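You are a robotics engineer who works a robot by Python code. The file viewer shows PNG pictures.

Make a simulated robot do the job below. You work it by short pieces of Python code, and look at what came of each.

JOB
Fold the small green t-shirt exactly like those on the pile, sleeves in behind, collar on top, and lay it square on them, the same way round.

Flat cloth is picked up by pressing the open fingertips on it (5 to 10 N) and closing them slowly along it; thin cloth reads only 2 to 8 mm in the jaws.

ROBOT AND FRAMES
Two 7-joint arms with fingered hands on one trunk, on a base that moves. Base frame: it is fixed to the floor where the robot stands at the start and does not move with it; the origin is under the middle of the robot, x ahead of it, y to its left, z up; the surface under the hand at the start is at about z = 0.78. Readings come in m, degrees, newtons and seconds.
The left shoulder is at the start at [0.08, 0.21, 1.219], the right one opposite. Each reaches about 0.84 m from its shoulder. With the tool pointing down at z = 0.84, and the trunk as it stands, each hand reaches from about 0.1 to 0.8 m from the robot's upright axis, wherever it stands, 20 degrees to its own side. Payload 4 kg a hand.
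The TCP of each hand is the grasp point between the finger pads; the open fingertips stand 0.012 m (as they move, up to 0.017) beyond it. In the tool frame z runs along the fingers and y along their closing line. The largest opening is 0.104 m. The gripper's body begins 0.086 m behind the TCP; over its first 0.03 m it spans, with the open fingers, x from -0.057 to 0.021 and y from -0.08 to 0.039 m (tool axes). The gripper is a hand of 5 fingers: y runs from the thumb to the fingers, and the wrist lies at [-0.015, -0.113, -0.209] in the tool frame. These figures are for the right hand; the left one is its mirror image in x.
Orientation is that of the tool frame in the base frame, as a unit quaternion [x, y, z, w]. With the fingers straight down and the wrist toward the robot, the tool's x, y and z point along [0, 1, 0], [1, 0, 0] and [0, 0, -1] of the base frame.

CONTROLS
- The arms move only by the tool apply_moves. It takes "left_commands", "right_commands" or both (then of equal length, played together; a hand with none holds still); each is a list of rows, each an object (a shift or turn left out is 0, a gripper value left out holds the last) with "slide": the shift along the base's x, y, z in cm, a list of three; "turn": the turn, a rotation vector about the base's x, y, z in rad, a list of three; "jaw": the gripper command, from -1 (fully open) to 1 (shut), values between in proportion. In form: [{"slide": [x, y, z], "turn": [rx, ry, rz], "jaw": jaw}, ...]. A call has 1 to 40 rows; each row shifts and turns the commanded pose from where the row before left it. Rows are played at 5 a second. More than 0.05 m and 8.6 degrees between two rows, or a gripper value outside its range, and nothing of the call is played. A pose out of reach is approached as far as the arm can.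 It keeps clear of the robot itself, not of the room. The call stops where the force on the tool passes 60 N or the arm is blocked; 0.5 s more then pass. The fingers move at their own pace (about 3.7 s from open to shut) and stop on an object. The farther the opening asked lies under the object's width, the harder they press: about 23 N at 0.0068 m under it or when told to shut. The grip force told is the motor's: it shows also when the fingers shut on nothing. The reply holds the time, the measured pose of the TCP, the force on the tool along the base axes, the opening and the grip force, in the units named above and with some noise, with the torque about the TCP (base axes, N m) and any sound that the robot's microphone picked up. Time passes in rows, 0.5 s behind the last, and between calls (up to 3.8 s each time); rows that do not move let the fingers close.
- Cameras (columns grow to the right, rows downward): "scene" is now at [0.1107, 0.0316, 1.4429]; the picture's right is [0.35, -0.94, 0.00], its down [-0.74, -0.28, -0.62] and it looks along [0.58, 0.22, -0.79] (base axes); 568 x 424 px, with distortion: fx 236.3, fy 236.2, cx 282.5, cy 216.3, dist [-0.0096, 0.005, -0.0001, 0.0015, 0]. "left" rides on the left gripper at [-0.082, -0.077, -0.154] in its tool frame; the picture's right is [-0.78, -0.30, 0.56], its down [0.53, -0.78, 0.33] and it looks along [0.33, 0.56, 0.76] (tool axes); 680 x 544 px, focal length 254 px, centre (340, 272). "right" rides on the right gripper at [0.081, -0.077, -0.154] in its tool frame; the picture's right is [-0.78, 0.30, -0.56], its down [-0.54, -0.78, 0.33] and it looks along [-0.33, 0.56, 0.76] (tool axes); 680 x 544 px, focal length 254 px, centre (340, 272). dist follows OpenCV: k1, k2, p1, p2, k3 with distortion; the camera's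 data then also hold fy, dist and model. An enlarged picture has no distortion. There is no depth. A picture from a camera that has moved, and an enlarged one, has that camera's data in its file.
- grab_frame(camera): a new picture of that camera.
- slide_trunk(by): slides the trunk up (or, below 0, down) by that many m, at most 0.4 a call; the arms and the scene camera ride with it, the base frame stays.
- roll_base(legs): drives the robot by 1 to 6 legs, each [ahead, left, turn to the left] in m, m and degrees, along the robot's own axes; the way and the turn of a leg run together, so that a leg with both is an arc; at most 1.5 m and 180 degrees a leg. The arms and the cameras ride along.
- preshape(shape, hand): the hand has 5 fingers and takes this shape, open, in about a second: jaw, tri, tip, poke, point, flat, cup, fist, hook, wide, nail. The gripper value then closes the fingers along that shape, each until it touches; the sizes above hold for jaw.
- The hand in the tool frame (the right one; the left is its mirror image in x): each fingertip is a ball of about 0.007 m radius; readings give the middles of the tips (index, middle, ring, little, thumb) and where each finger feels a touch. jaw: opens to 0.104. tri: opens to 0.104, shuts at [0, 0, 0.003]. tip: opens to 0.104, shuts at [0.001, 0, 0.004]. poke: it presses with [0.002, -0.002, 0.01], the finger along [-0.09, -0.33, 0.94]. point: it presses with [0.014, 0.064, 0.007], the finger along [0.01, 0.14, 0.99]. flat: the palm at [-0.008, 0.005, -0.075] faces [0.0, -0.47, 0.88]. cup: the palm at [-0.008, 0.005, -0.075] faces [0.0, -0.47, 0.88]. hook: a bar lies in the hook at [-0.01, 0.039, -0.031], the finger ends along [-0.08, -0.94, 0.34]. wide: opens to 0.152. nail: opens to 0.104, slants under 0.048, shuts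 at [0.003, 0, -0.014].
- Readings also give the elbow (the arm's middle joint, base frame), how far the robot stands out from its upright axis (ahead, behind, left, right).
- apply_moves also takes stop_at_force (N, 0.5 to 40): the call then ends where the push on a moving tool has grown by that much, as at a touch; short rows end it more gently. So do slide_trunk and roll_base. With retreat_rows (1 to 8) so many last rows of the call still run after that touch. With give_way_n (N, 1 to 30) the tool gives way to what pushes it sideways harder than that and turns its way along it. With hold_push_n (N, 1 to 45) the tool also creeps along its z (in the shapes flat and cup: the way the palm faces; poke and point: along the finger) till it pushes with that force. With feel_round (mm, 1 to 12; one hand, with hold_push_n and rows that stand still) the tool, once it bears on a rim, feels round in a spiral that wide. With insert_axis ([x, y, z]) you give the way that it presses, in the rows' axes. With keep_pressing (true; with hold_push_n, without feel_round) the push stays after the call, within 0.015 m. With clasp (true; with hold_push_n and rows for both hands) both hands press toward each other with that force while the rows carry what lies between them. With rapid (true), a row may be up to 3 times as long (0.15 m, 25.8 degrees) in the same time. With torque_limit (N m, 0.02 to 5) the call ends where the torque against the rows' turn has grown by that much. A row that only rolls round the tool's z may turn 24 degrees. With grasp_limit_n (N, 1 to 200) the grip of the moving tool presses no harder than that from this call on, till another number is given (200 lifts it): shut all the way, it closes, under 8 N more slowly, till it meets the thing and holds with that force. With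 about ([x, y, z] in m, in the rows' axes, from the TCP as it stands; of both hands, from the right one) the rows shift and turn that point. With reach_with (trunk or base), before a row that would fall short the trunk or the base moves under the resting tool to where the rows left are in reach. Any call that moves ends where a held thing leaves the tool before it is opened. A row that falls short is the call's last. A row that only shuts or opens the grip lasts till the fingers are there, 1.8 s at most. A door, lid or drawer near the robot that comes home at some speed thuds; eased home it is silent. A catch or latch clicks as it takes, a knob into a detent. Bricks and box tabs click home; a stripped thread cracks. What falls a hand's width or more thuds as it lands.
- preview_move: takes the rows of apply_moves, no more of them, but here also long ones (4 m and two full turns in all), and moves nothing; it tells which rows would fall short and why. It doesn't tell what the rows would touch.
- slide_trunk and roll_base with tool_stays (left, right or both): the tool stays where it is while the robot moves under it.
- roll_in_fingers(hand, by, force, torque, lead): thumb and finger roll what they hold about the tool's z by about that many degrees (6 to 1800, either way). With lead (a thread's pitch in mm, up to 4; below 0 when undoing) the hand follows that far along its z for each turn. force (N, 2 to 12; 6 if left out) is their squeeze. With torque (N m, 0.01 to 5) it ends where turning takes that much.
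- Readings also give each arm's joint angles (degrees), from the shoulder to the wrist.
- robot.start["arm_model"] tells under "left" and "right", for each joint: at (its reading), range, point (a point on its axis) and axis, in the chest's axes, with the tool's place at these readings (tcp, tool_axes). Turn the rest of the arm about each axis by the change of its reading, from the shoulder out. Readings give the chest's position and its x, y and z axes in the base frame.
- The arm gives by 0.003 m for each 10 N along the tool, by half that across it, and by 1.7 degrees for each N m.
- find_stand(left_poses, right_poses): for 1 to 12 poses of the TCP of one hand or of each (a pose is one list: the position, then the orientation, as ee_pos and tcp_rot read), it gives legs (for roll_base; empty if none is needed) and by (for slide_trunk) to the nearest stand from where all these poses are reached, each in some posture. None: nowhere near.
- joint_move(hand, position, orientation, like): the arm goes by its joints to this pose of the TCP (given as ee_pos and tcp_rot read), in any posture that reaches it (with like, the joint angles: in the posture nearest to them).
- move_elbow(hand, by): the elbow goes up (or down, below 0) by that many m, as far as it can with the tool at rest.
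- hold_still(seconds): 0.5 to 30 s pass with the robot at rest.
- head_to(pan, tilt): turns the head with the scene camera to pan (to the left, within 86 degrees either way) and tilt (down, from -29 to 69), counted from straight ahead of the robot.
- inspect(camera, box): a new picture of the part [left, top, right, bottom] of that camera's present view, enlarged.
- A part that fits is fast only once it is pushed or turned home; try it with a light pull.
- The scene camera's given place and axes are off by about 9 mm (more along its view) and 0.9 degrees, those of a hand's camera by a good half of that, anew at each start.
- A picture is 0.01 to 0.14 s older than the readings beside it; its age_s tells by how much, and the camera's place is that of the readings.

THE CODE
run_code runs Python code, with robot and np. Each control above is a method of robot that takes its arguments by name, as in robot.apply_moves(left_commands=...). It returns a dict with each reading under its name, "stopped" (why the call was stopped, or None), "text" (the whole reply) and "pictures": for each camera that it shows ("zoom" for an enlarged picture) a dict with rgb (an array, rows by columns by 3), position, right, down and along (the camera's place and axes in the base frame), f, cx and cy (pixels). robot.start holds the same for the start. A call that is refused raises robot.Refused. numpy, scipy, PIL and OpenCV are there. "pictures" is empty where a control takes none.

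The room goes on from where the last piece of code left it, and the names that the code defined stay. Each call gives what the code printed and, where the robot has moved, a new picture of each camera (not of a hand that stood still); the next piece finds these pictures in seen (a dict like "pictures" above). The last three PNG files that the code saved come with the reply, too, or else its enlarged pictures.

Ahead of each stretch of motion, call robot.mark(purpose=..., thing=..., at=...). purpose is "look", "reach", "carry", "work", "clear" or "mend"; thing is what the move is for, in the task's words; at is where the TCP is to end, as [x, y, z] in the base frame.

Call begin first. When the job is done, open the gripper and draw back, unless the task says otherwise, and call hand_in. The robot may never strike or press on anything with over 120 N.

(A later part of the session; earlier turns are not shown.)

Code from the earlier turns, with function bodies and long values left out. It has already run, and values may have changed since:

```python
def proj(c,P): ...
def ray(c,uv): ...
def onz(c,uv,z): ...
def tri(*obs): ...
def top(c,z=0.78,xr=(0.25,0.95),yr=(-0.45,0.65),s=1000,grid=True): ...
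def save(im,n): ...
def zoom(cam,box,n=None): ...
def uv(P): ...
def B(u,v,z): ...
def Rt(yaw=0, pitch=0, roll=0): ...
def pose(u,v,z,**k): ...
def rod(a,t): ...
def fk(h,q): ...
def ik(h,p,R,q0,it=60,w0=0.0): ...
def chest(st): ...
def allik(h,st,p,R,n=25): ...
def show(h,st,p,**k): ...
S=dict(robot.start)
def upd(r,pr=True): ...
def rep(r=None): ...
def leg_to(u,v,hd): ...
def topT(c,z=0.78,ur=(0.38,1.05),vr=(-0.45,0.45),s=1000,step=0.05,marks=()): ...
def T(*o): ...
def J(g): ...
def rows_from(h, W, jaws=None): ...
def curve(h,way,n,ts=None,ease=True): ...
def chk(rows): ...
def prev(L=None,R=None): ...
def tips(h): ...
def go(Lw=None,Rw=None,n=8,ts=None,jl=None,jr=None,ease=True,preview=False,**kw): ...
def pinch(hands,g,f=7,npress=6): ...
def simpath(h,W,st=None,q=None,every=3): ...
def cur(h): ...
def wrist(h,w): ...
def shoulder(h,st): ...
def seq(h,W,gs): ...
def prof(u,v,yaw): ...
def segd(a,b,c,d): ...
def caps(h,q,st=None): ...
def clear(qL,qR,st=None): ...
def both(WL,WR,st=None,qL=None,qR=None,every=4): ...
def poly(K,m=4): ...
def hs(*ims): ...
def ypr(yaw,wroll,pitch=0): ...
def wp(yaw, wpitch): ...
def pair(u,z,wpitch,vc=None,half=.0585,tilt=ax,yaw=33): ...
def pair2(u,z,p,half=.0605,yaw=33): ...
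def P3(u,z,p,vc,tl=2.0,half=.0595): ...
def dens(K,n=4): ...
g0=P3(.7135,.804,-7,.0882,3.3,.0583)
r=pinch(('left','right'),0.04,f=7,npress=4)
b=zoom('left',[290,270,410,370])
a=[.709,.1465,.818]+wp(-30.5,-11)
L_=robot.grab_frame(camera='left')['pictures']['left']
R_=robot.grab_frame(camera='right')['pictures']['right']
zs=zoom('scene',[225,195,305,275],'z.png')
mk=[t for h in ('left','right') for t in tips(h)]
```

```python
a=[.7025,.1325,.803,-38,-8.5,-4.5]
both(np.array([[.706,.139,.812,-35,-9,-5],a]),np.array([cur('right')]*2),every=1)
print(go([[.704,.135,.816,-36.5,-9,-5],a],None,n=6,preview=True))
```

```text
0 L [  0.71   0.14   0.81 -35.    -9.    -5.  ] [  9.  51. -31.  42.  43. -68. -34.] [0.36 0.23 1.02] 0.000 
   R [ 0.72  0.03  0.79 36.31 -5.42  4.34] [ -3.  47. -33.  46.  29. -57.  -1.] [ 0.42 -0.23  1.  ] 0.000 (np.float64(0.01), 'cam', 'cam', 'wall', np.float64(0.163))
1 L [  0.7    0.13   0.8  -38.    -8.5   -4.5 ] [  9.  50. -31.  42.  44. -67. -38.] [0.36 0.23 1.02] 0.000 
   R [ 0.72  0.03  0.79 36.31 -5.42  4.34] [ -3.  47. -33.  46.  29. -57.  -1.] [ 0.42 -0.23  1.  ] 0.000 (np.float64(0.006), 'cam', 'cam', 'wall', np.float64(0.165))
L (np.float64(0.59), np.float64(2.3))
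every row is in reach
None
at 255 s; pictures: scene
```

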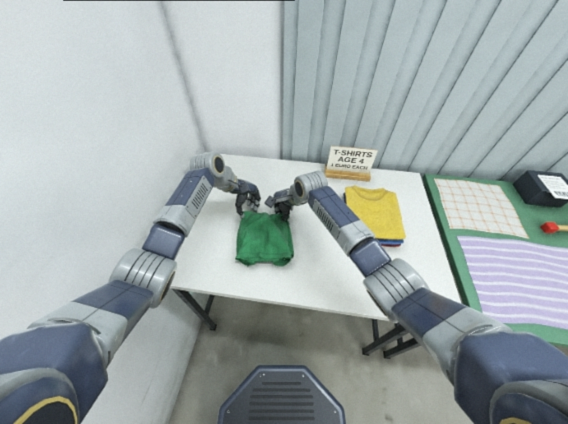

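```python
go([[.704,.135,.816,-36.5,-9,-5],a],None,n=6,jl=J(.052))
r=upd(robot.apply_moves(left_commands=[{'jaw':J(.052)}]*4,hold_push_n=7))
print(tips('left').round(4))
L_=robot.grab_frame(camera='left')['pictures']['left'];R_=robot.grab_frame(camera='right')['pictures']['right']
a_=zoom('right',[195,110,345,240]);b_=zoom('left',[280,260,430,390])
save(hs(a_['rgb'],b_['rgb']),'h.png')
```

```text
left uvz [0.703  0.1322 0.8031] ypr -38.0 -8.3 -4.4 F [-1.7  0.2  2.8] gap 0.0499 grip 0.1 elbow [0.355 0.232 1.014] q [8.7, 49.9, -30.8, 43.3, 43.4, -67.7, -37.1]
right uvz [0.716  0.0315 0.7943] ypr 36.3 -5.4 4.3 F [ 0.6 -0.3  8.2] gap 0.0133 grip 12.1 elbow [ 0.415 -0.229  1.001] q [-2.6, 46.4, -33.5, 47.5, 28.4, -57.0, -1.1]
t 256.8 base [ 0.0976 -0.0607] hd 8.1 chest z 1.2202 out [0.7, 0.27, 0.32, 0.28]
left uvz [0.7022 0.1327 0.7996] ypr -37.9 -8.2 -4.4 F [-0.1 -0.8  4.7] gap 0.0503 grip 0.0 elbow [0.354 0.232 1.013] q [8.8, 49.5, -30.7, 43.0, 43.5, -67.2, -37.5]
right uvz [0.7159 0.0314 0.7943] ypr 36.3 -5.3 4.3 F [ 0.9 -0.2  7.9] gap 0.0133 grip 11.8 elbow [ 0.415 -0.229  1.001] q [-2.7, 46.4, -33.5, 47.4, 28.4, -57.0, -1.1]
t 258.3 base [ 0.0976 -0.0607] hd 8.1 chest z 1.2202 out [0.7, 0.27, 0.32, 0.28]
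[[0.7234 0.1082 0.7919]
 [0.7331 0.121  0.7898]
 [0.7447 0.1346 0.7918]
 [0.7569 0.1441 0.803 ]
 [0.6751 0.1528 0.8014]]
at 259 s; pictures: scene, left, h.png
```

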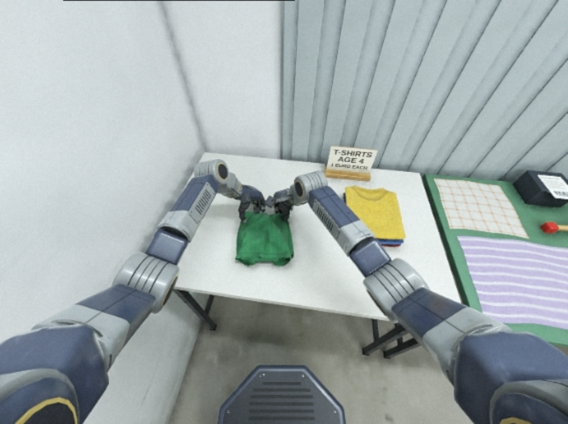

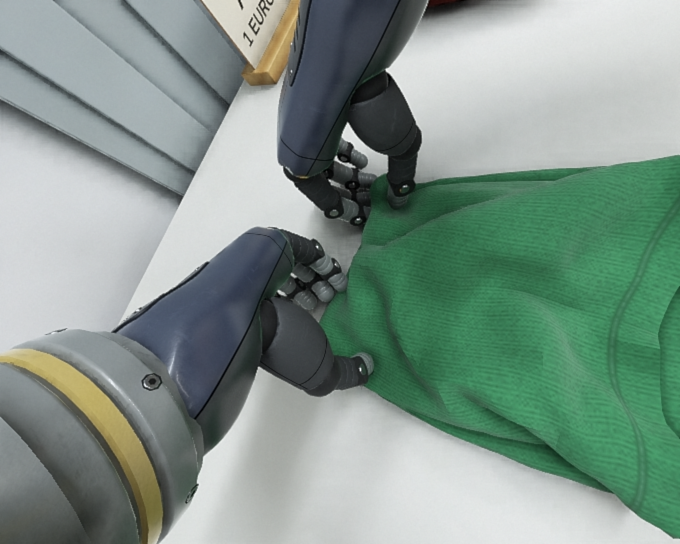

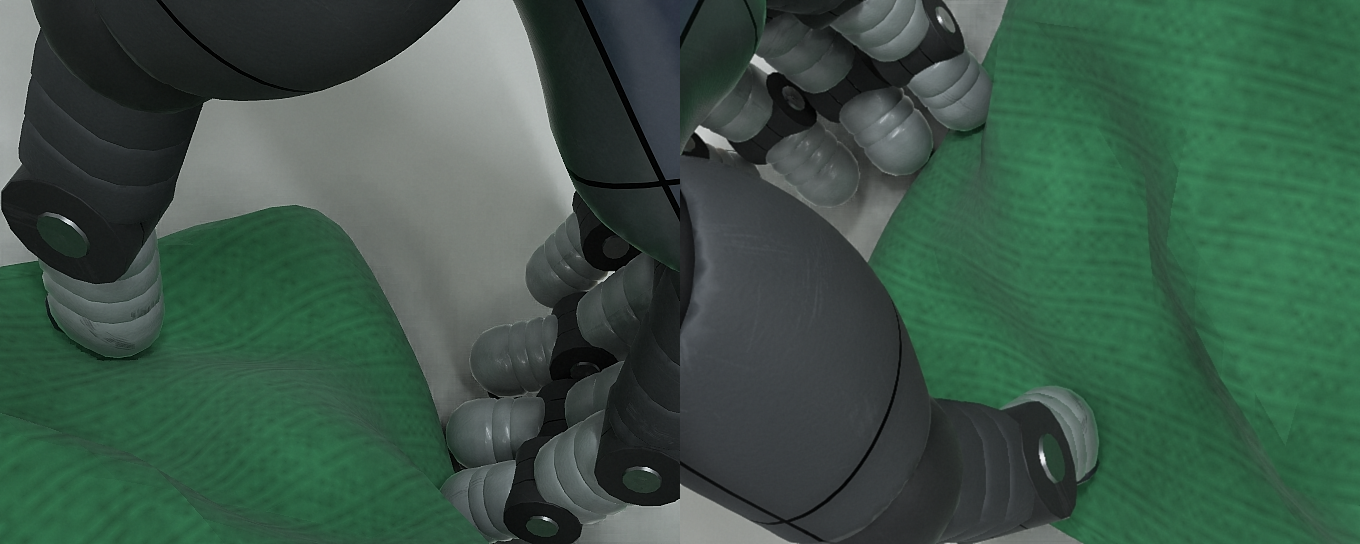

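```python
r=pinch(('left',),0.052,f=8,npress=3)
print(r['stopped']);print(tips('left').round(4),tips('right').round(4))
a_=zoom('right',[195,110,345,240]);b_=zoom('left',[280,150,460,390])
save(hs(a_['rgb'],b_['rgb']),'h.png')
zs=zoom('scene',[225,195,305,275],'z.png')
```

```text
left uvz [0.7025 0.1309 0.7969] ypr -38.0 -7.9 -4.4 F [-0.5 -1.7  9. ] gap 0.0125 grip 12.3 elbow [0.354 0.231 1.012] q [8.6, 49.4, -30.6, 42.6, 43.7, -66.5, -37.8]
right uvz [0.7157 0.0315 0.7943] ypr 36.3 -5.3 4.4 F [0.8 0.7 7.9] gap 0.0133 grip 11.4 elbow [ 0.415 -0.228  1.001] q [-2.7, 46.4, -33.5, 47.3, 28.5, -56.9, -1.1]
t 262.9 base [ 0.0976 -0.0607] hd 8.1 chest z 1.2202 out [0.7, 0.27, 0.32, 0.28]
None
[[0.7091 0.1178 0.7921]
 [0.719  0.132  0.7901]
 [0.725  0.1472 0.7929]
 [0.738  0.1581 0.8043]
 [0.6951 0.1348 0.7968]] [[0.723  0.0444 0.7889]
 [0.7327 0.0305 0.788 ]
 [0.7387 0.015  0.7911]
 [0.751  0.004  0.8013]
 [0.708  0.0289 0.795 ]]
at 263 s; pictures: scene, left, h.png, z.png
```

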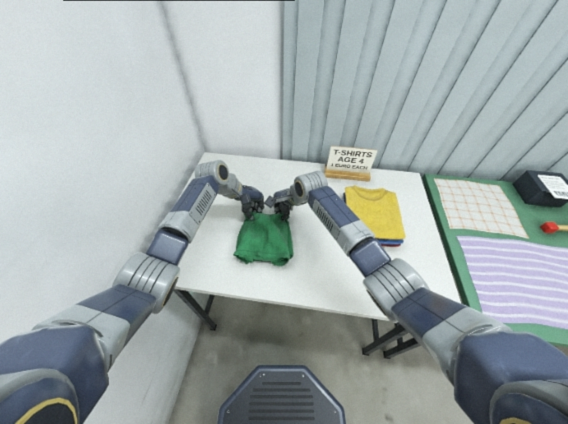

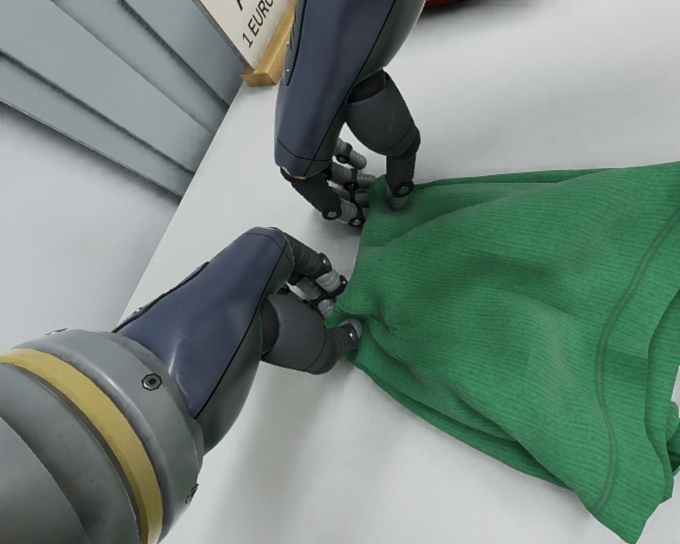

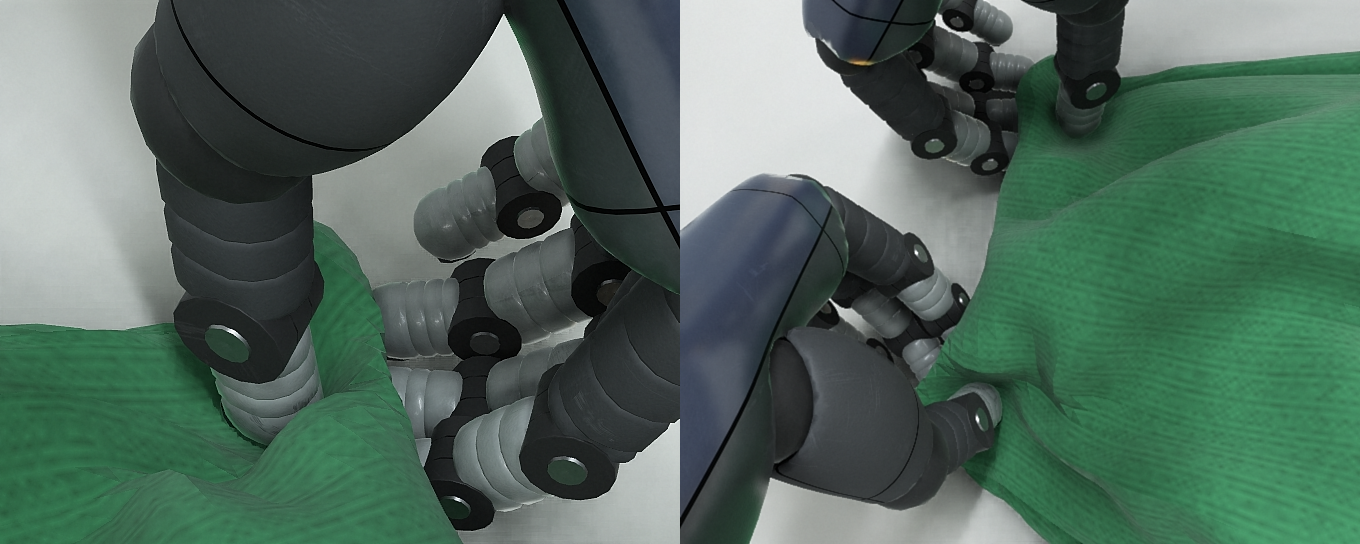

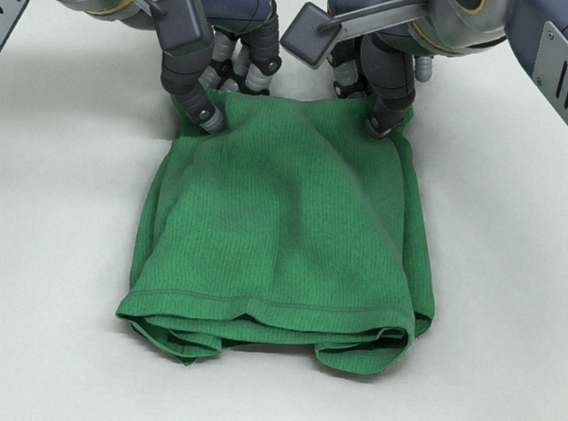

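```python
def P4(u,z,p,vc,tl=1.4,half=.055): return pair(u,z,p,vc=vc,half=half,tilt=np.radians(tl),yaw=36)
K=[P4(.705,.835,-3,.081,6.5,.052),P4(.69,.90,4,.079,5,.054),P4(.68,.96,12,.076,4,.055)]
K[0][0][3]=-35.5;K[0][1][3]=38.5
wL=[k[0] for k in K];wR=[k[1] for k in K]
both(curve('left',wL,10),curve('right',wR,10),every=3)
robot.mark(purpose='carry',thing='folded green t-shirt to the pile',at=B(*P4(.665,.845,30,-.272)[0][:3]).tolist())
r=go(wL,wR,n=10); print(r['stopped'])
zs=zoom('scene',[210,150,320,280],'z.png')
```

```text
2 L [  0.7    0.13   0.82 -36.36  -4.18  -2.36] [ 12.  46. -31.  52.  42. -67. -35.] [0.34 0.24 1.  ] 0.000 
   R [ 0.71  0.03  0.82 37.84 -3.27  2.87] [ -1.  46. -34.  54.  27. -60.  -1.] [ 0.41 -0.24  1.  ] 0.000 (np.float64(0.01), 'cam', 'cam', 'wall', np.float64(0.16))
5 L [  0.69   0.13   0.89 -31.15   2.83   1.7 ] [ 17.  41. -31.  74.  36. -72. -25.] [0.31 0.24 0.98] 0.000 
   R [ 0.7   0.03  0.89 41.02  2.48 -2.16] [  3.  43. -36.  72.  23. -68.  -0.] [ 0.4  -0.25  0.99] 0.000 (np.float64(0.011), 'cam', 'cam', 'wall', np.float64(0.153))
8 L [  0.68   0.13   0.95 -31.99   9.08   5.71] [ 19.  39. -30.  86.  35. -75. -24.] [0.3  0.25 0.98] 0.000 
   R [ 0.69  0.02  0.95 40.8   8.17 -6.96] [  4.  42. -37.  85.  17. -73.   3.] [ 0.4  -0.26  0.99] 0.000 (np.float64(0.013), 'cam', 'cam', 'wall', np.float64(0.15))
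9 L [  0.68   0.13   0.96 -32.57  10.16   6.43] [ 19.  39. -30.  87.  35. -75. -24.] [0.3  0.25 0.98] 0.000 
   R [ 0.68  0.02  0.96 40.62  9.16 -7.78] [  4.  42. -38.  86.  16. -74.   4.] [ 0.4  -0.26  0.99] 0.000 (np.float64(0.014), 'cam', 'cam', 'wall', np.float64(0.149))
left uvz [0.6742 0.131  0.9557] ypr -32.8 9.6 6.2 F [ 0.1 -2.5  2.3] gap 0.0086 grip 11.9 elbow [0.3   0.245 0.974] q [18.4, 38.3, -29.3, 88.2, 34.1, -75.7, -24.2]
right uvz [0.6822 0.0209 0.9549] ypr 40.9 8.8 -7.6 F [ 1.5  6.  -2.3] gap 0.0125 grip 12.1 elbow [ 0.396 -0.255  0.983] q [4.1, 40.9, -36.3, 87.3, 15.5, -74.1, 2.7]
t 265.5 base [ 0.0976 -0.0607] hd 8.1 chest z 1.2202 out [0.64, 0.27, 0.34, 0.3]
None
at 266 s; pictures: scene, right, left, z.png
```

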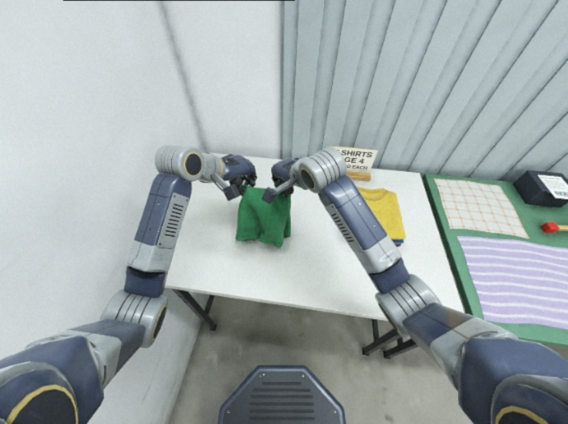

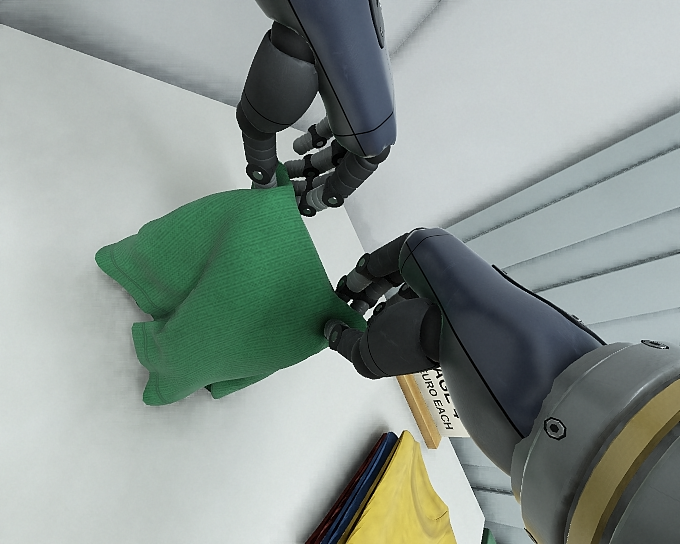

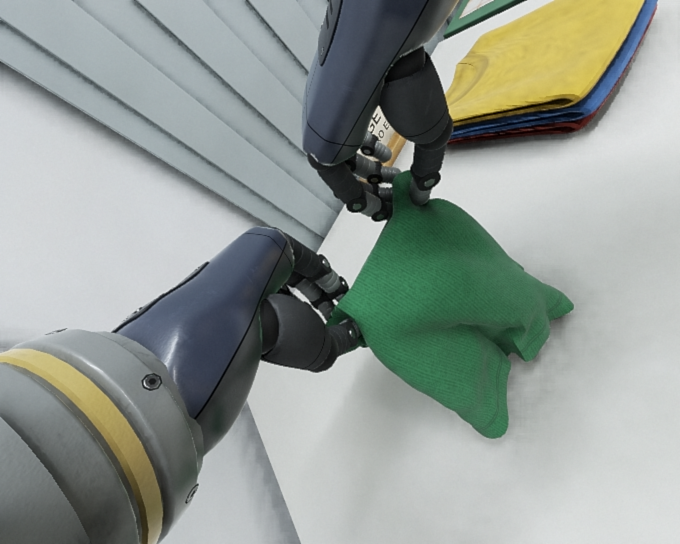

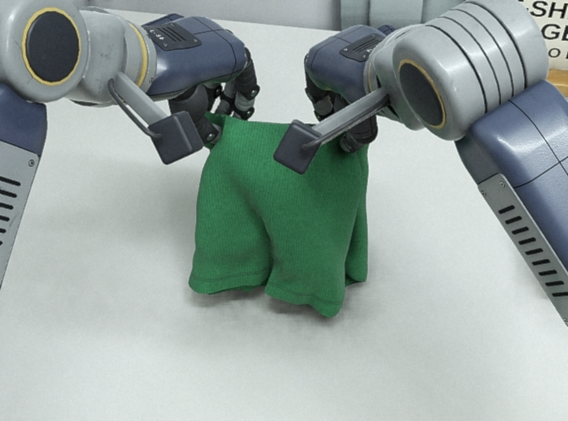

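```python
K=[P4(.685,1.00,17,.072,3.5,.0528),P4(.715,1.07,26,.055,5,.0528)]
wL=[k[0] for k in K];wR=[k[1] for k in K]
both(curve('left',wL,8),curve('right',wR,8),every=4)
r=go(wL,wR,n=8); print(r['stopped'])
zs=zoom('scene',[210,130,330,270],'z.png')
```

```text
3 L [  0.68   0.12   1.   -33.67  14.28   9.33] [ 18.  41. -28.  91.  34. -75. -23.] [0.31 0.25 0.98] 0.000 
   R [  0.69   0.02   1.    40.76  13.04 -11.  ] [  4.  44. -36.  91.  13. -76.   4.] [ 0.41 -0.25  0.99] 0.000 (np.float64(0.009), 'cam', 'cam', 'wall', np.float64(0.15))
7 L [  0.71   0.11   1.07 -33.76  22.07  14.1 ] [ 14.  47. -27.  92.  32. -72. -19.] [0.34 0.25 1.  ] 0.000 
   R [  0.72   0.     1.07  44.04  19.32 -17.74] [  6.  51. -35.  92.  14. -75.  -1.] [ 0.43 -0.26  1.02] 0.000 (np.float64(0.009), 'cam', 'cam', 'wall', np.float64(0.151))
left uvz [0.7111 0.109  1.0707] ypr -33.4 22.1 14.3 F [-0.4 -0.8  0.3] gap 0.0082 grip 12.0 elbow [0.339 0.249 1.004] q [14.7, 47.3, -28.4, 92.8, 31.1, -72.0, -17.6]
right uvz [0.7204 0.0015 1.0702] ypr 43.9 19.4 -17.9 F [ 0.2  3.2 -2.7] gap 0.0105 grip 12.2 elbow [ 0.432 -0.262  1.017] q [6.6, 50.5, -35.5, 92.6, 14.6, -75.5, -0.7]
t 268.3 base [ 0.0976 -0.0607] hd 8.1 chest z 1.2204 out [0.67, 0.27, 0.33, 0.31]
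None
at 269 s; pictures: scene, right, left, z.png
```

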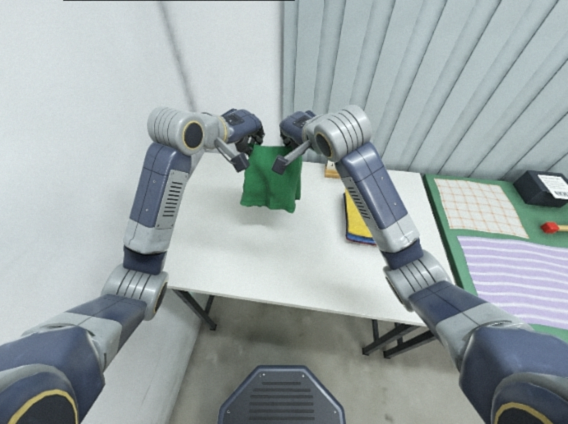

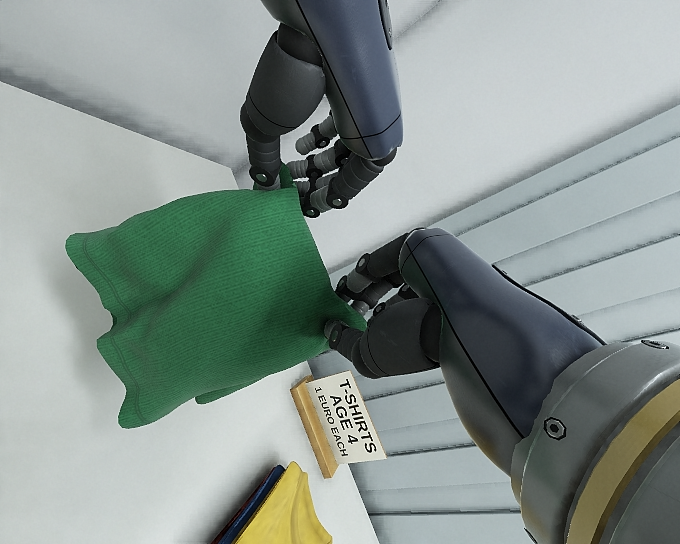

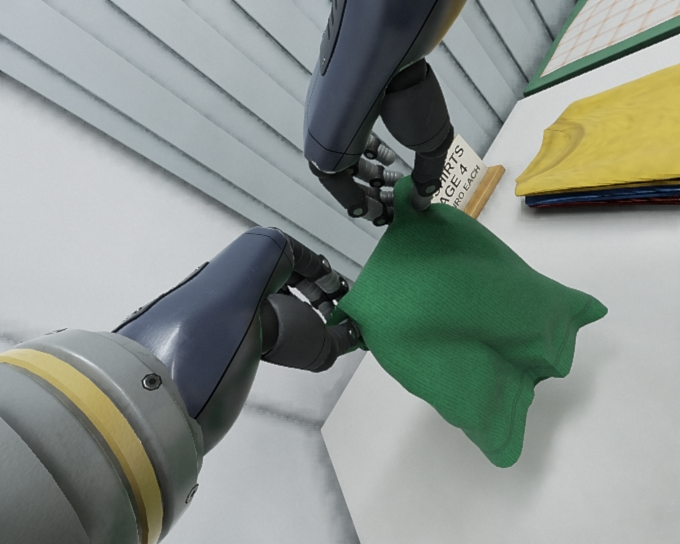

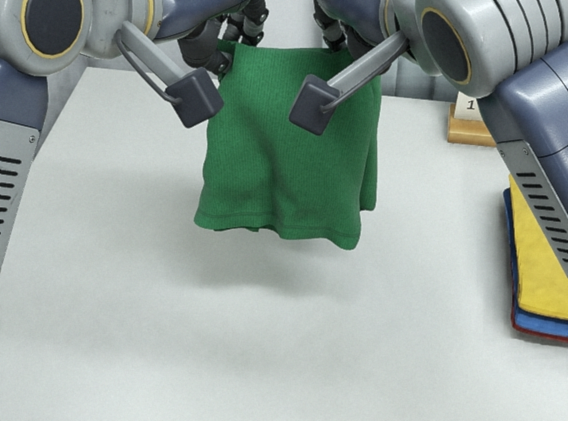

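```python
L_=seen['left'];R_=seen['right']
print('hemL',T((L_,(505,466)),(R_,(68,238)),(zs,(195,218))))
print('hemR',T((L_,(606,311)),(R_,(123,427)),(zs,(352,248))))
print('shR',T((R_,(198,402)),(zs,(374,209))))
r=upd(robot.roll_base(legs=[leg_to(.115,-.318,2.0)]));print(r['stopped'])
L_=robot.grab_frame(camera='left')['pictures']['left'];R_=robot.grab_frame(camera='right')['pictures']['right']
save(hs(L_['rgb'],R_['rgb']),'h.png')
zs=zoom('scene',[210,130,350,280],'z.png')
```

```text
hemL (array([0.645 , 0.1402, 0.9253]), array([0.002 , 0.003 , 0.0045]))
hemR (array([ 0.6557, -0.0075,  0.8929]), array([0.0026, 0.0026, 0.002 ]))
shR (array([ 0.7162, -0.0234,  0.8886]), array([0.0012, 0.0012]))
left uvz [ 0.745  -0.2137  1.07  ] ypr -39.6 22.2 14.3 F [-0.3 -1.6  1.8] gap 0.0082 grip 11.5 elbow [ 0.389 -0.037  1.004] q [14.7, 47.3, -28.4, 92.8, 31.1, -72.0, -17.7]
right uvz [ 0.7423 -0.3209  1.0696] ypr 37.7 19.2 -18.0 F [-1.   3.2 -2.6] gap 0.0105 grip 12.1 elbow [ 0.427 -0.555  1.017] q [6.5, 50.4, -35.6, 92.6, 14.5, -75.4, -0.6]
t 271.2 base [ 0.1194 -0.3184] hd 2.0 chest z 1.2204 out [0.67, 0.27, 0.34, 0.31]
None
at 272 s; pictures: scene, right, left, h.png, z.png
```

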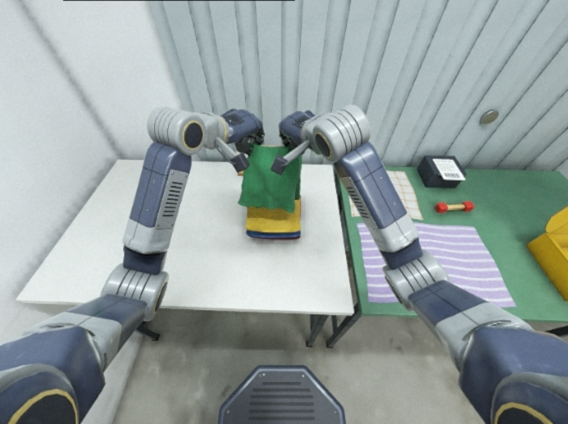

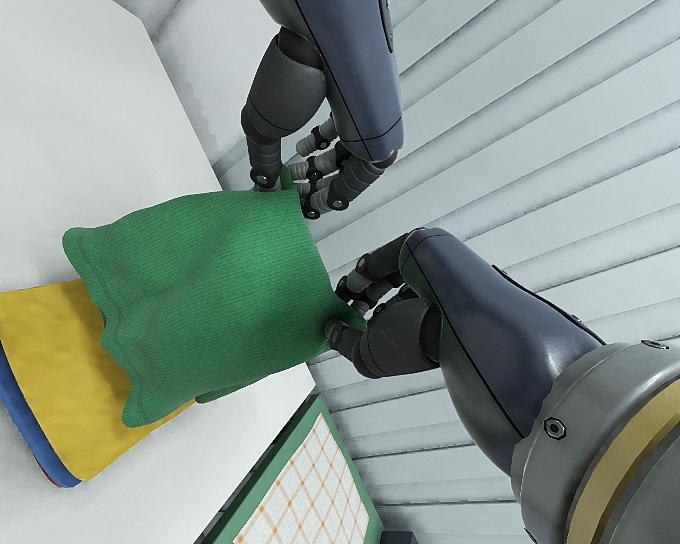

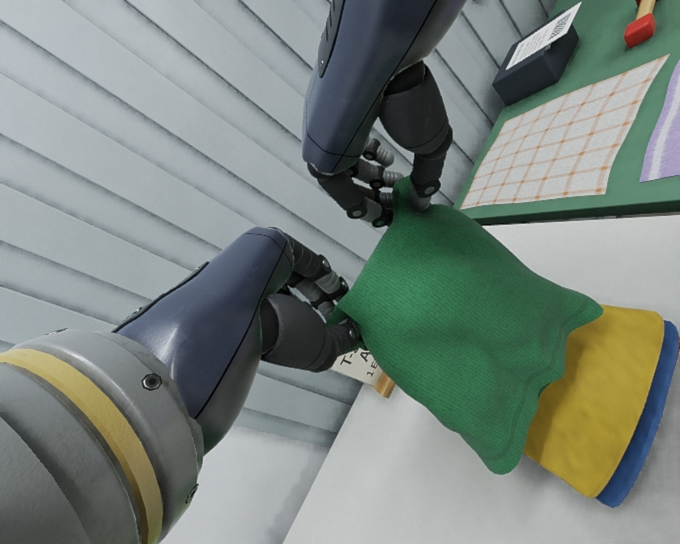

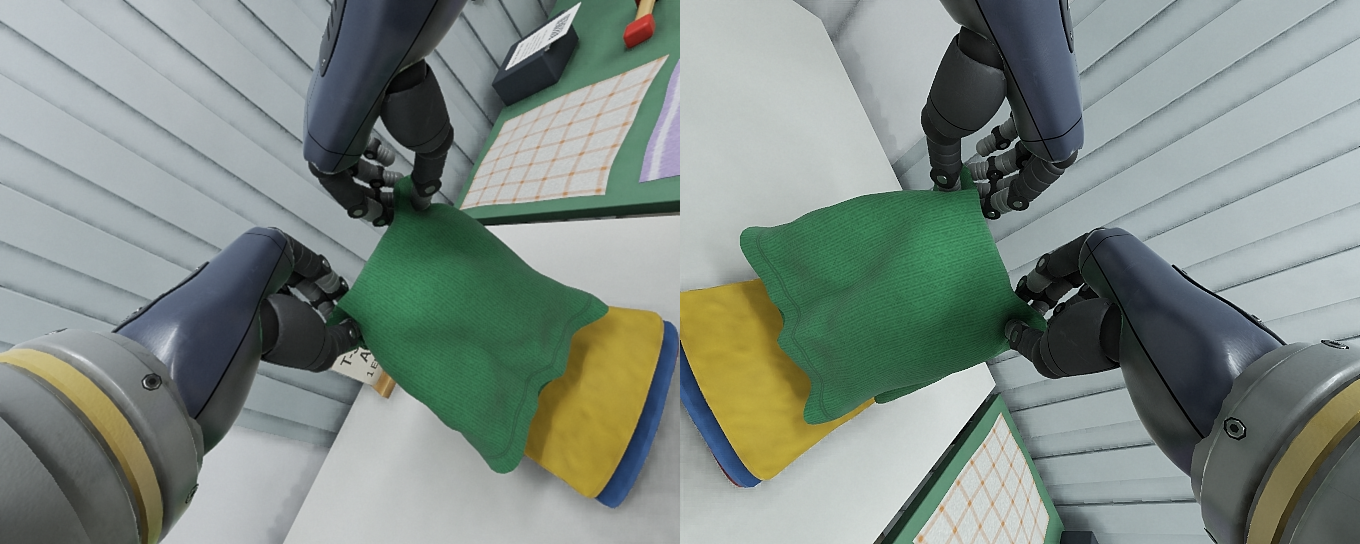

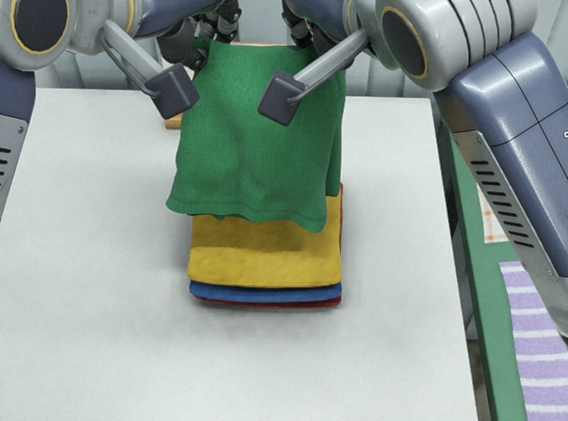

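```python
def P5(u,z,p,vc=-.272,tl=1.4,half=.0528,dz=0):
    a,b=pair(u,z,p,vc=vc,half=half,tilt=np.radians(tl),yaw=36)
    a=list(a);b=list(b);a[2]+=dz/2;b[2]-=dz/2
    return a,b
for pe in (45,55):
    K=[(cur('left'),cur('right')),P5(.88,1.055,pe),P5(.91,.985,pe),P5(.80,.96,pe),P5(.71,.90,pe),P5(.668,.85,pe)]
    print('pitch',pe);both(dens([k[0] for k in K]),dens([k[1] for k in K]))
am=robot.start['arm_model']['left']
print([j['range'] for j in (am['joints'] if isinstance(am,dict) and 'joints' in am else am)] if True else '')
```

```text
pitch 45
3 L [  0.88  -0.22   1.06 -44.29  35.59  29.59] [  9.  51. -29.  65.  30. -33. -30.] [ 0.41 -0.05  1.02] 0.000 
   R [  0.88  -0.32   1.06  47.24  34.18 -31.27] [  6.  54. -36.  64.  16. -33. -12.] [ 0.44 -0.55  1.03] 0.000 (np.float64(0.009), 'cam', 'cam', 'wall', np.float64(0.451))
7 L [  0.91  -0.22   0.98 -44.29  35.59  29.59] [  7.  52. -33.  49.  42. -19. -41.] [ 0.42 -0.06  1.02] 0.000 
   R [  0.91  -0.32   0.98  47.24  34.18 -31.27] [  4.  54. -38.  48.  18. -19. -15.] [ 0.44 -0.54  1.03] 0.000 (np.float64(0.009), 'cam', 'cam', 'wall', np.float64(0.454))
11 L [  0.8   -0.22   0.96 -44.29  35.59  29.59] [ 13.  29. -30.  80.  25. -28. -34.] [ 0.32 -0.06  0.95] 0.000 
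   R [  0.8   -0.32   0.96  47.24  34.18 -31.27] [  8.  32. -35.  79.   3. -29. -11.] [ 0.35 -0.55  0.96] 0.000 (np.float64(0.009), 'cam', 'cam', 'wall', np.float64(0.457))
15 L [  0.71  -0.22   0.9  -44.29  35.59  29.59] [ 22.   8. -35.  92.  28. -23. -48.] [ 0.21 -0.08  0.92] 0.000 
   R [  0.71  -0.32   0.9   47.24  34.18 -31.27] [ 11.  11. -35.  91.  -7. -23. -13.] [ 0.25 -0.54  0.92] 0.000 (np.float64(0.009), 'cam', 'cam', 'wall', np.float64(0.479))
19 L [  0.67  -0.22   0.85 -44.29  35.59  29.59] [ 27.  -3. -35.  92.  48. -18. -76.] [ 0.16 -0.11  0.92] 0.000 
   R [  0.67  -0.32   0.85  47.24  34.18 -31.27] [ 11.   0. -34.  90. -13. -14. -12.] [ 0.19 -0.53  0.92] 0.000 (np.float64(0.009), 'cam', 'cam', 'wall', np.float64(0.506))
pitch 55
3 L [  0.88  -0.22   1.06 -50.26  42.4   39.04] [ 10.  46. -31.  66.  31. -20. -36.] [ 0.39 -0.05  1.  ] 0.000 
   R [  0.88  -0.32   1.06  53.12  40.6  -40.94] [  7.  48. -36.  66.   5. -21.  -8.] [ 0.42 -0.55  1.01] 0.000 (np.float64(0.009), 'cam', 'cam', 'wall', np.float64(0.449))
7 L [  0.91  -0.22   0.98 -50.26  42.4   39.04] [ 13.  52. -49.  49.  50.  -2. -41.] [ 0.41 -0.03  1.02] 0.000 
   R [  0.91  -0.32   0.98  53.12  40.6  -40.94] [  2.  49. -32.  49.   1.  -6.  -7.] [ 0.42 -0.53  1.01] 0.000 (np.float64(0.009), 'cam', 'cam', 'wall', np.float64(0.431))
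11 L [  0.8   -0.22   0.96 -50.26  42.4   39.04] [ 16.  25. -34.  78.  34. -13. -47.] [ 0.3  -0.06  0.94] 0.000 
   R [  0.8   -0.32   0.96  53.12  40.6  -40.94] [  5.  26. -29.  77.  -8. -15. -10.] [ 0.32 -0.54  0.94] 0.000 (np.float64(0.009), 'cam', 'cam', 'wall', np.float64(0.455))
15 L [  0.71  -0.22   0.9  -50.26  42.4   39.04] [ 51.   8. -68.  89.  59.  -7. -79.] [ 0.2  -0.07  0.92] 0.000 
   R [  0.71  -0.32   0.9   53.12  40.6  -40.94] [ -3.   6. -20.  87. -24.  -7.  -4.] [ 0.22 -0.53  0.92] 0.000 (np.float64(0.009), 'cam', 'cam', 'wall', np.float64(0.463))
19 L [  0.67  -0.22   0.85 -50.26  42.4   39.04] [  75.   25. -115.   87.   79.   18.  -81.] [0.21 0.03 0.95] 0.000 
   R [  0.67  -0.32   0.85  53.12  40.6  -40.94] [ -24.   -2.    0.   85. -125.   -6.   96.] [ 0.18 -0.54  0.92] 0.000 (np.float64(0.009), 'cam', 'cam', 'wall', np.float64(0.369))
Traceback (most recent call last):
  File "code118", line 9, in <module>
    print([j['range'] for j in (am['joints'] if isinstance(am,dict) and 'joints' in am else am)] if True else '')
           ~^^^^^^^^^
TypeError: string indices must be integers, not 'str'
at 272 s; pictures: none, as the robot has not moved
```

```python
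a,b=P5(.88,1.05,45,vc=-.272,half=.0525)
print(go([a],[b],n=9,preview=True))
r=go([a],[b],n=9);print(r['stopped'])
L_=robot.grab_frame(camera='left')['pictures']['left'];R_=robot.grab_frame(camera='right')['pictures']['right']
save(hs(L_['rgb'],R_['rgb']),'h.png')
zs=zoom('scene',[215,120,335,250],'z.png')
```

```text
L (np.float64(2.05), np.float64(2.9))
R (np.float64(2.13), np.float64(2.9))
every row is in reach
None
left uvz [ 0.8784 -0.222   1.0508] ypr -44.4 35.7 29.7 F [-0.2 -1.5  0.8] gap 0.0082 grip 12.0 elbow [ 0.407 -0.057  1.016] q [8.3, 50.5, -28.4, 65.8, 28.9, -33.4, -30.0]
right uvz [ 0.881  -0.3266  1.0499] ypr 47.1 34.3 -31.2 F [-1.2  1.8 -0.2] gap 0.0101 grip 12.0 elbow [ 0.436 -0.553  1.026] q [6.1, 52.8, -35.2, 64.9, 15.4, -33.2, -12.8]
t 275.2 base [ 0.1194 -0.3187] hd 2.0 chest z 1.2204 out [0.79, 0.27, 0.32, 0.32]
None
at 276 s; pictures: scene, right, left, h.png, z.png
```

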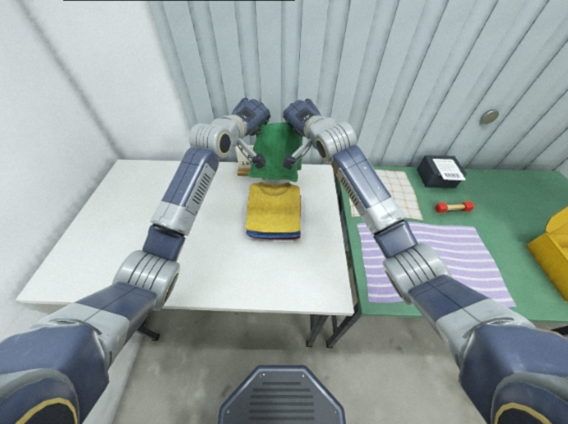

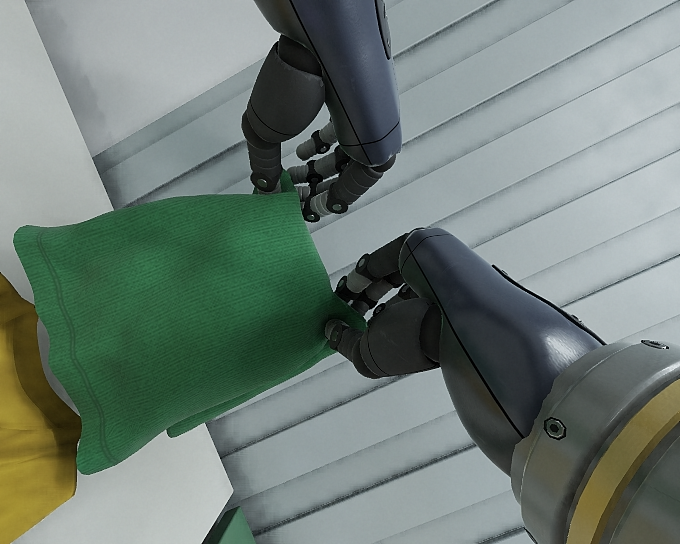

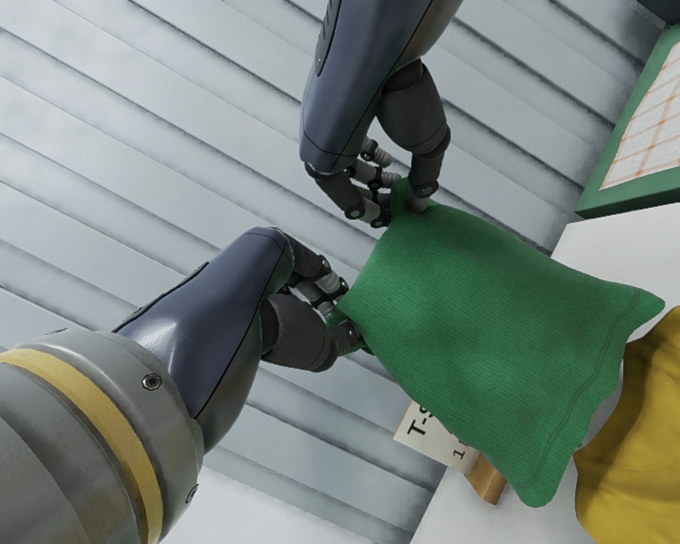

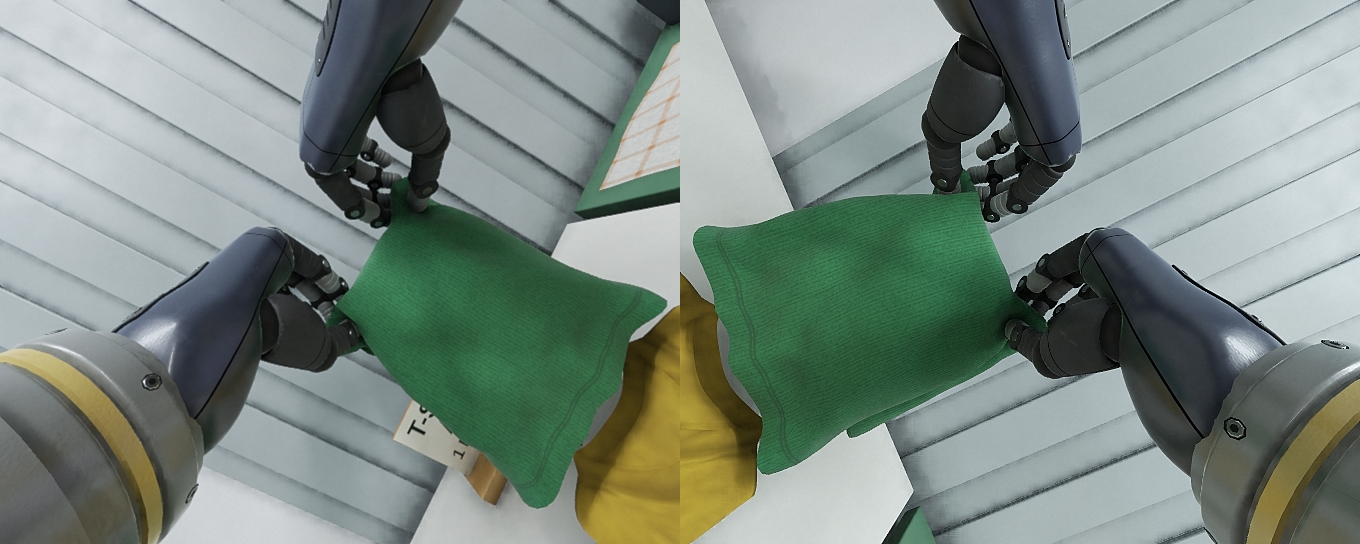

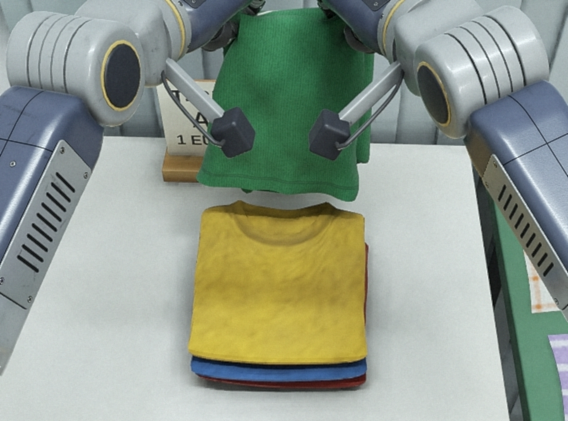

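```python
print('hemL',T((L_,(537,507)),(R_,(14,233)),(zs,(198,180))))
print('hemR',T((L_,(667,303)),(R_,(83,473)),(zs,(354,200))))
print('shR',T((R_,(170,436)),(zs,(368,162))))
print('hem mid',T((L_,(622,385)),(R_,(48,370)),(zs,(290,195))))
print('yellow tipL',T((L_,(574,455)),(R_,(36,305)),(zs,(240,201))))
print('yellow tipR',T((L_,(628,342)),(R_,(80,418)),(zs,(327,202))))
print('yellow shR',T((R_,(76,494)),(zs,(363,214))))
for n,p in dict(shL=(203,209),shR=(364,214),tipL=(240,201),tipR=(327,202),nearL=(189,352),nearR=(367,357)).items():
    print(n,uv(onz(zs,p,0.822)).round(3))
print(tips('left').round(3),tips('right').round(3))
```

```text
hemL (array([ 0.8423, -0.1758,  0.8836]), array([0.0025, 0.0033, 0.0035]))
hemR (array([ 0.8448, -0.3403,  0.8594]), array([0.0011, 0.0014, 0.0013]))
shR (array([ 0.9013, -0.3562,  0.8664]), array([0.0002, 0.0002]))
hem mid (array([ 0.8347, -0.2722,  0.8764]), array([0.0012, 0.0006, 0.0007]))
yellow tipL (array([ 0.8749, -0.2109,  0.829 ]), array([0.0031, 0.0019, 0.0024]))
yellow tipR (array([ 0.8694, -0.3103,  0.8363]), array([0.0029, 0.0025, 0.0024]))
yellow shR (array([ 0.8536, -0.3532,  0.8321]), array([0.0012, 0.0012]))
shL [ 0.864 -0.169  0.822]
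shR [ 0.863 -0.354  0.822]
tipL [ 0.879 -0.21   0.822]
tipR [ 0.881 -0.311  0.822]
nearL [ 0.664 -0.18   0.822]
nearR [ 0.665 -0.356  0.822]
[[ 0.887 -0.233  1.054]
 [ 0.892 -0.219  1.059]
 [ 0.893 -0.204  1.066]
 [ 0.891 -0.192  1.081]
 [ 0.876 -0.218  1.045]] [[ 0.889 -0.313  1.053]
 [ 0.896 -0.328  1.06 ]
 [ 0.898 -0.343  1.065]
 [ 0.897 -0.355  1.081]
 [ 0.877 -0.329  1.046]]
at 276 s; pictures: none, as the robot has not moved
```

```python
K=[P5(.915,1.03,45,-.266,1.4,.0525,-.003),P5(.922,1.0,45,-.264,1.4,.0525,-.005),P5(.892,.987,45,-.264,1.2,.0525,-.005),P5(.84,.984,45,-.265,.6,.0525,-.005),
   P5(.78,.966,45,-.266,0,.0525,-.004),P5(.728,.925,45,-.267,-.6,.0525,-.003),P5(.70,.885,45,-.268,-1,.0525,-.001)]
wL=[k[0] for k in K];wR=[k[1] for k in K]
ts=[0,.12,.24,.36,.5,.66,.85,1]
print(go(wL,wR,n=26,ts=ts,preview=True))
r=go(wL,wR,n=26,ts=ts);print(r['stopped'])
L_=robot.grab_frame(camera='left')['pictures']['left'];R_=robot.grab_frame(camera='right')['pictures']['right']
zs=zoom('scene',[225,160,325,260],'z.png')
save(hs(*[topT(c,0.835,(0.6,0.98),(-0.42,-0.12),1600) for c in (zs,L_,R_)]),'t.png')
```

```text
L (np.float64(2.1), np.float64(0.2))
R (np.float64(2.14), np.float64(0.2))
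every row is in reach
None
left uvz [ 0.7008 -0.2164  0.8848] ypr -46.6 34.7 31.0 F [-0.2  1.4  2.1] gap 0.0082 grip 12.5 elbow [ 0.2  -0.09  0.92] q [24.1, 6.0, -34.9, 91.7, 36.7, -23.0, -59.8]
right uvz [ 0.6987 -0.3199  0.8862] ypr 44.8 35.3 -29.7 F [0.2 2.2 1.6] gap 0.0097 grip 11.6 elbow [ 0.228 -0.537  0.921] q [3.8, 7.3, -29.1, 90.4, -15.8, -20.4, -4.9]
t 281.7 base [ 0.1194 -0.3187] hd 2.0 chest z 1.2204 out [0.61, 0.27, 0.3, 0.28]
None
at 282 s; pictures: scene, right, left, z.png, t.png
```

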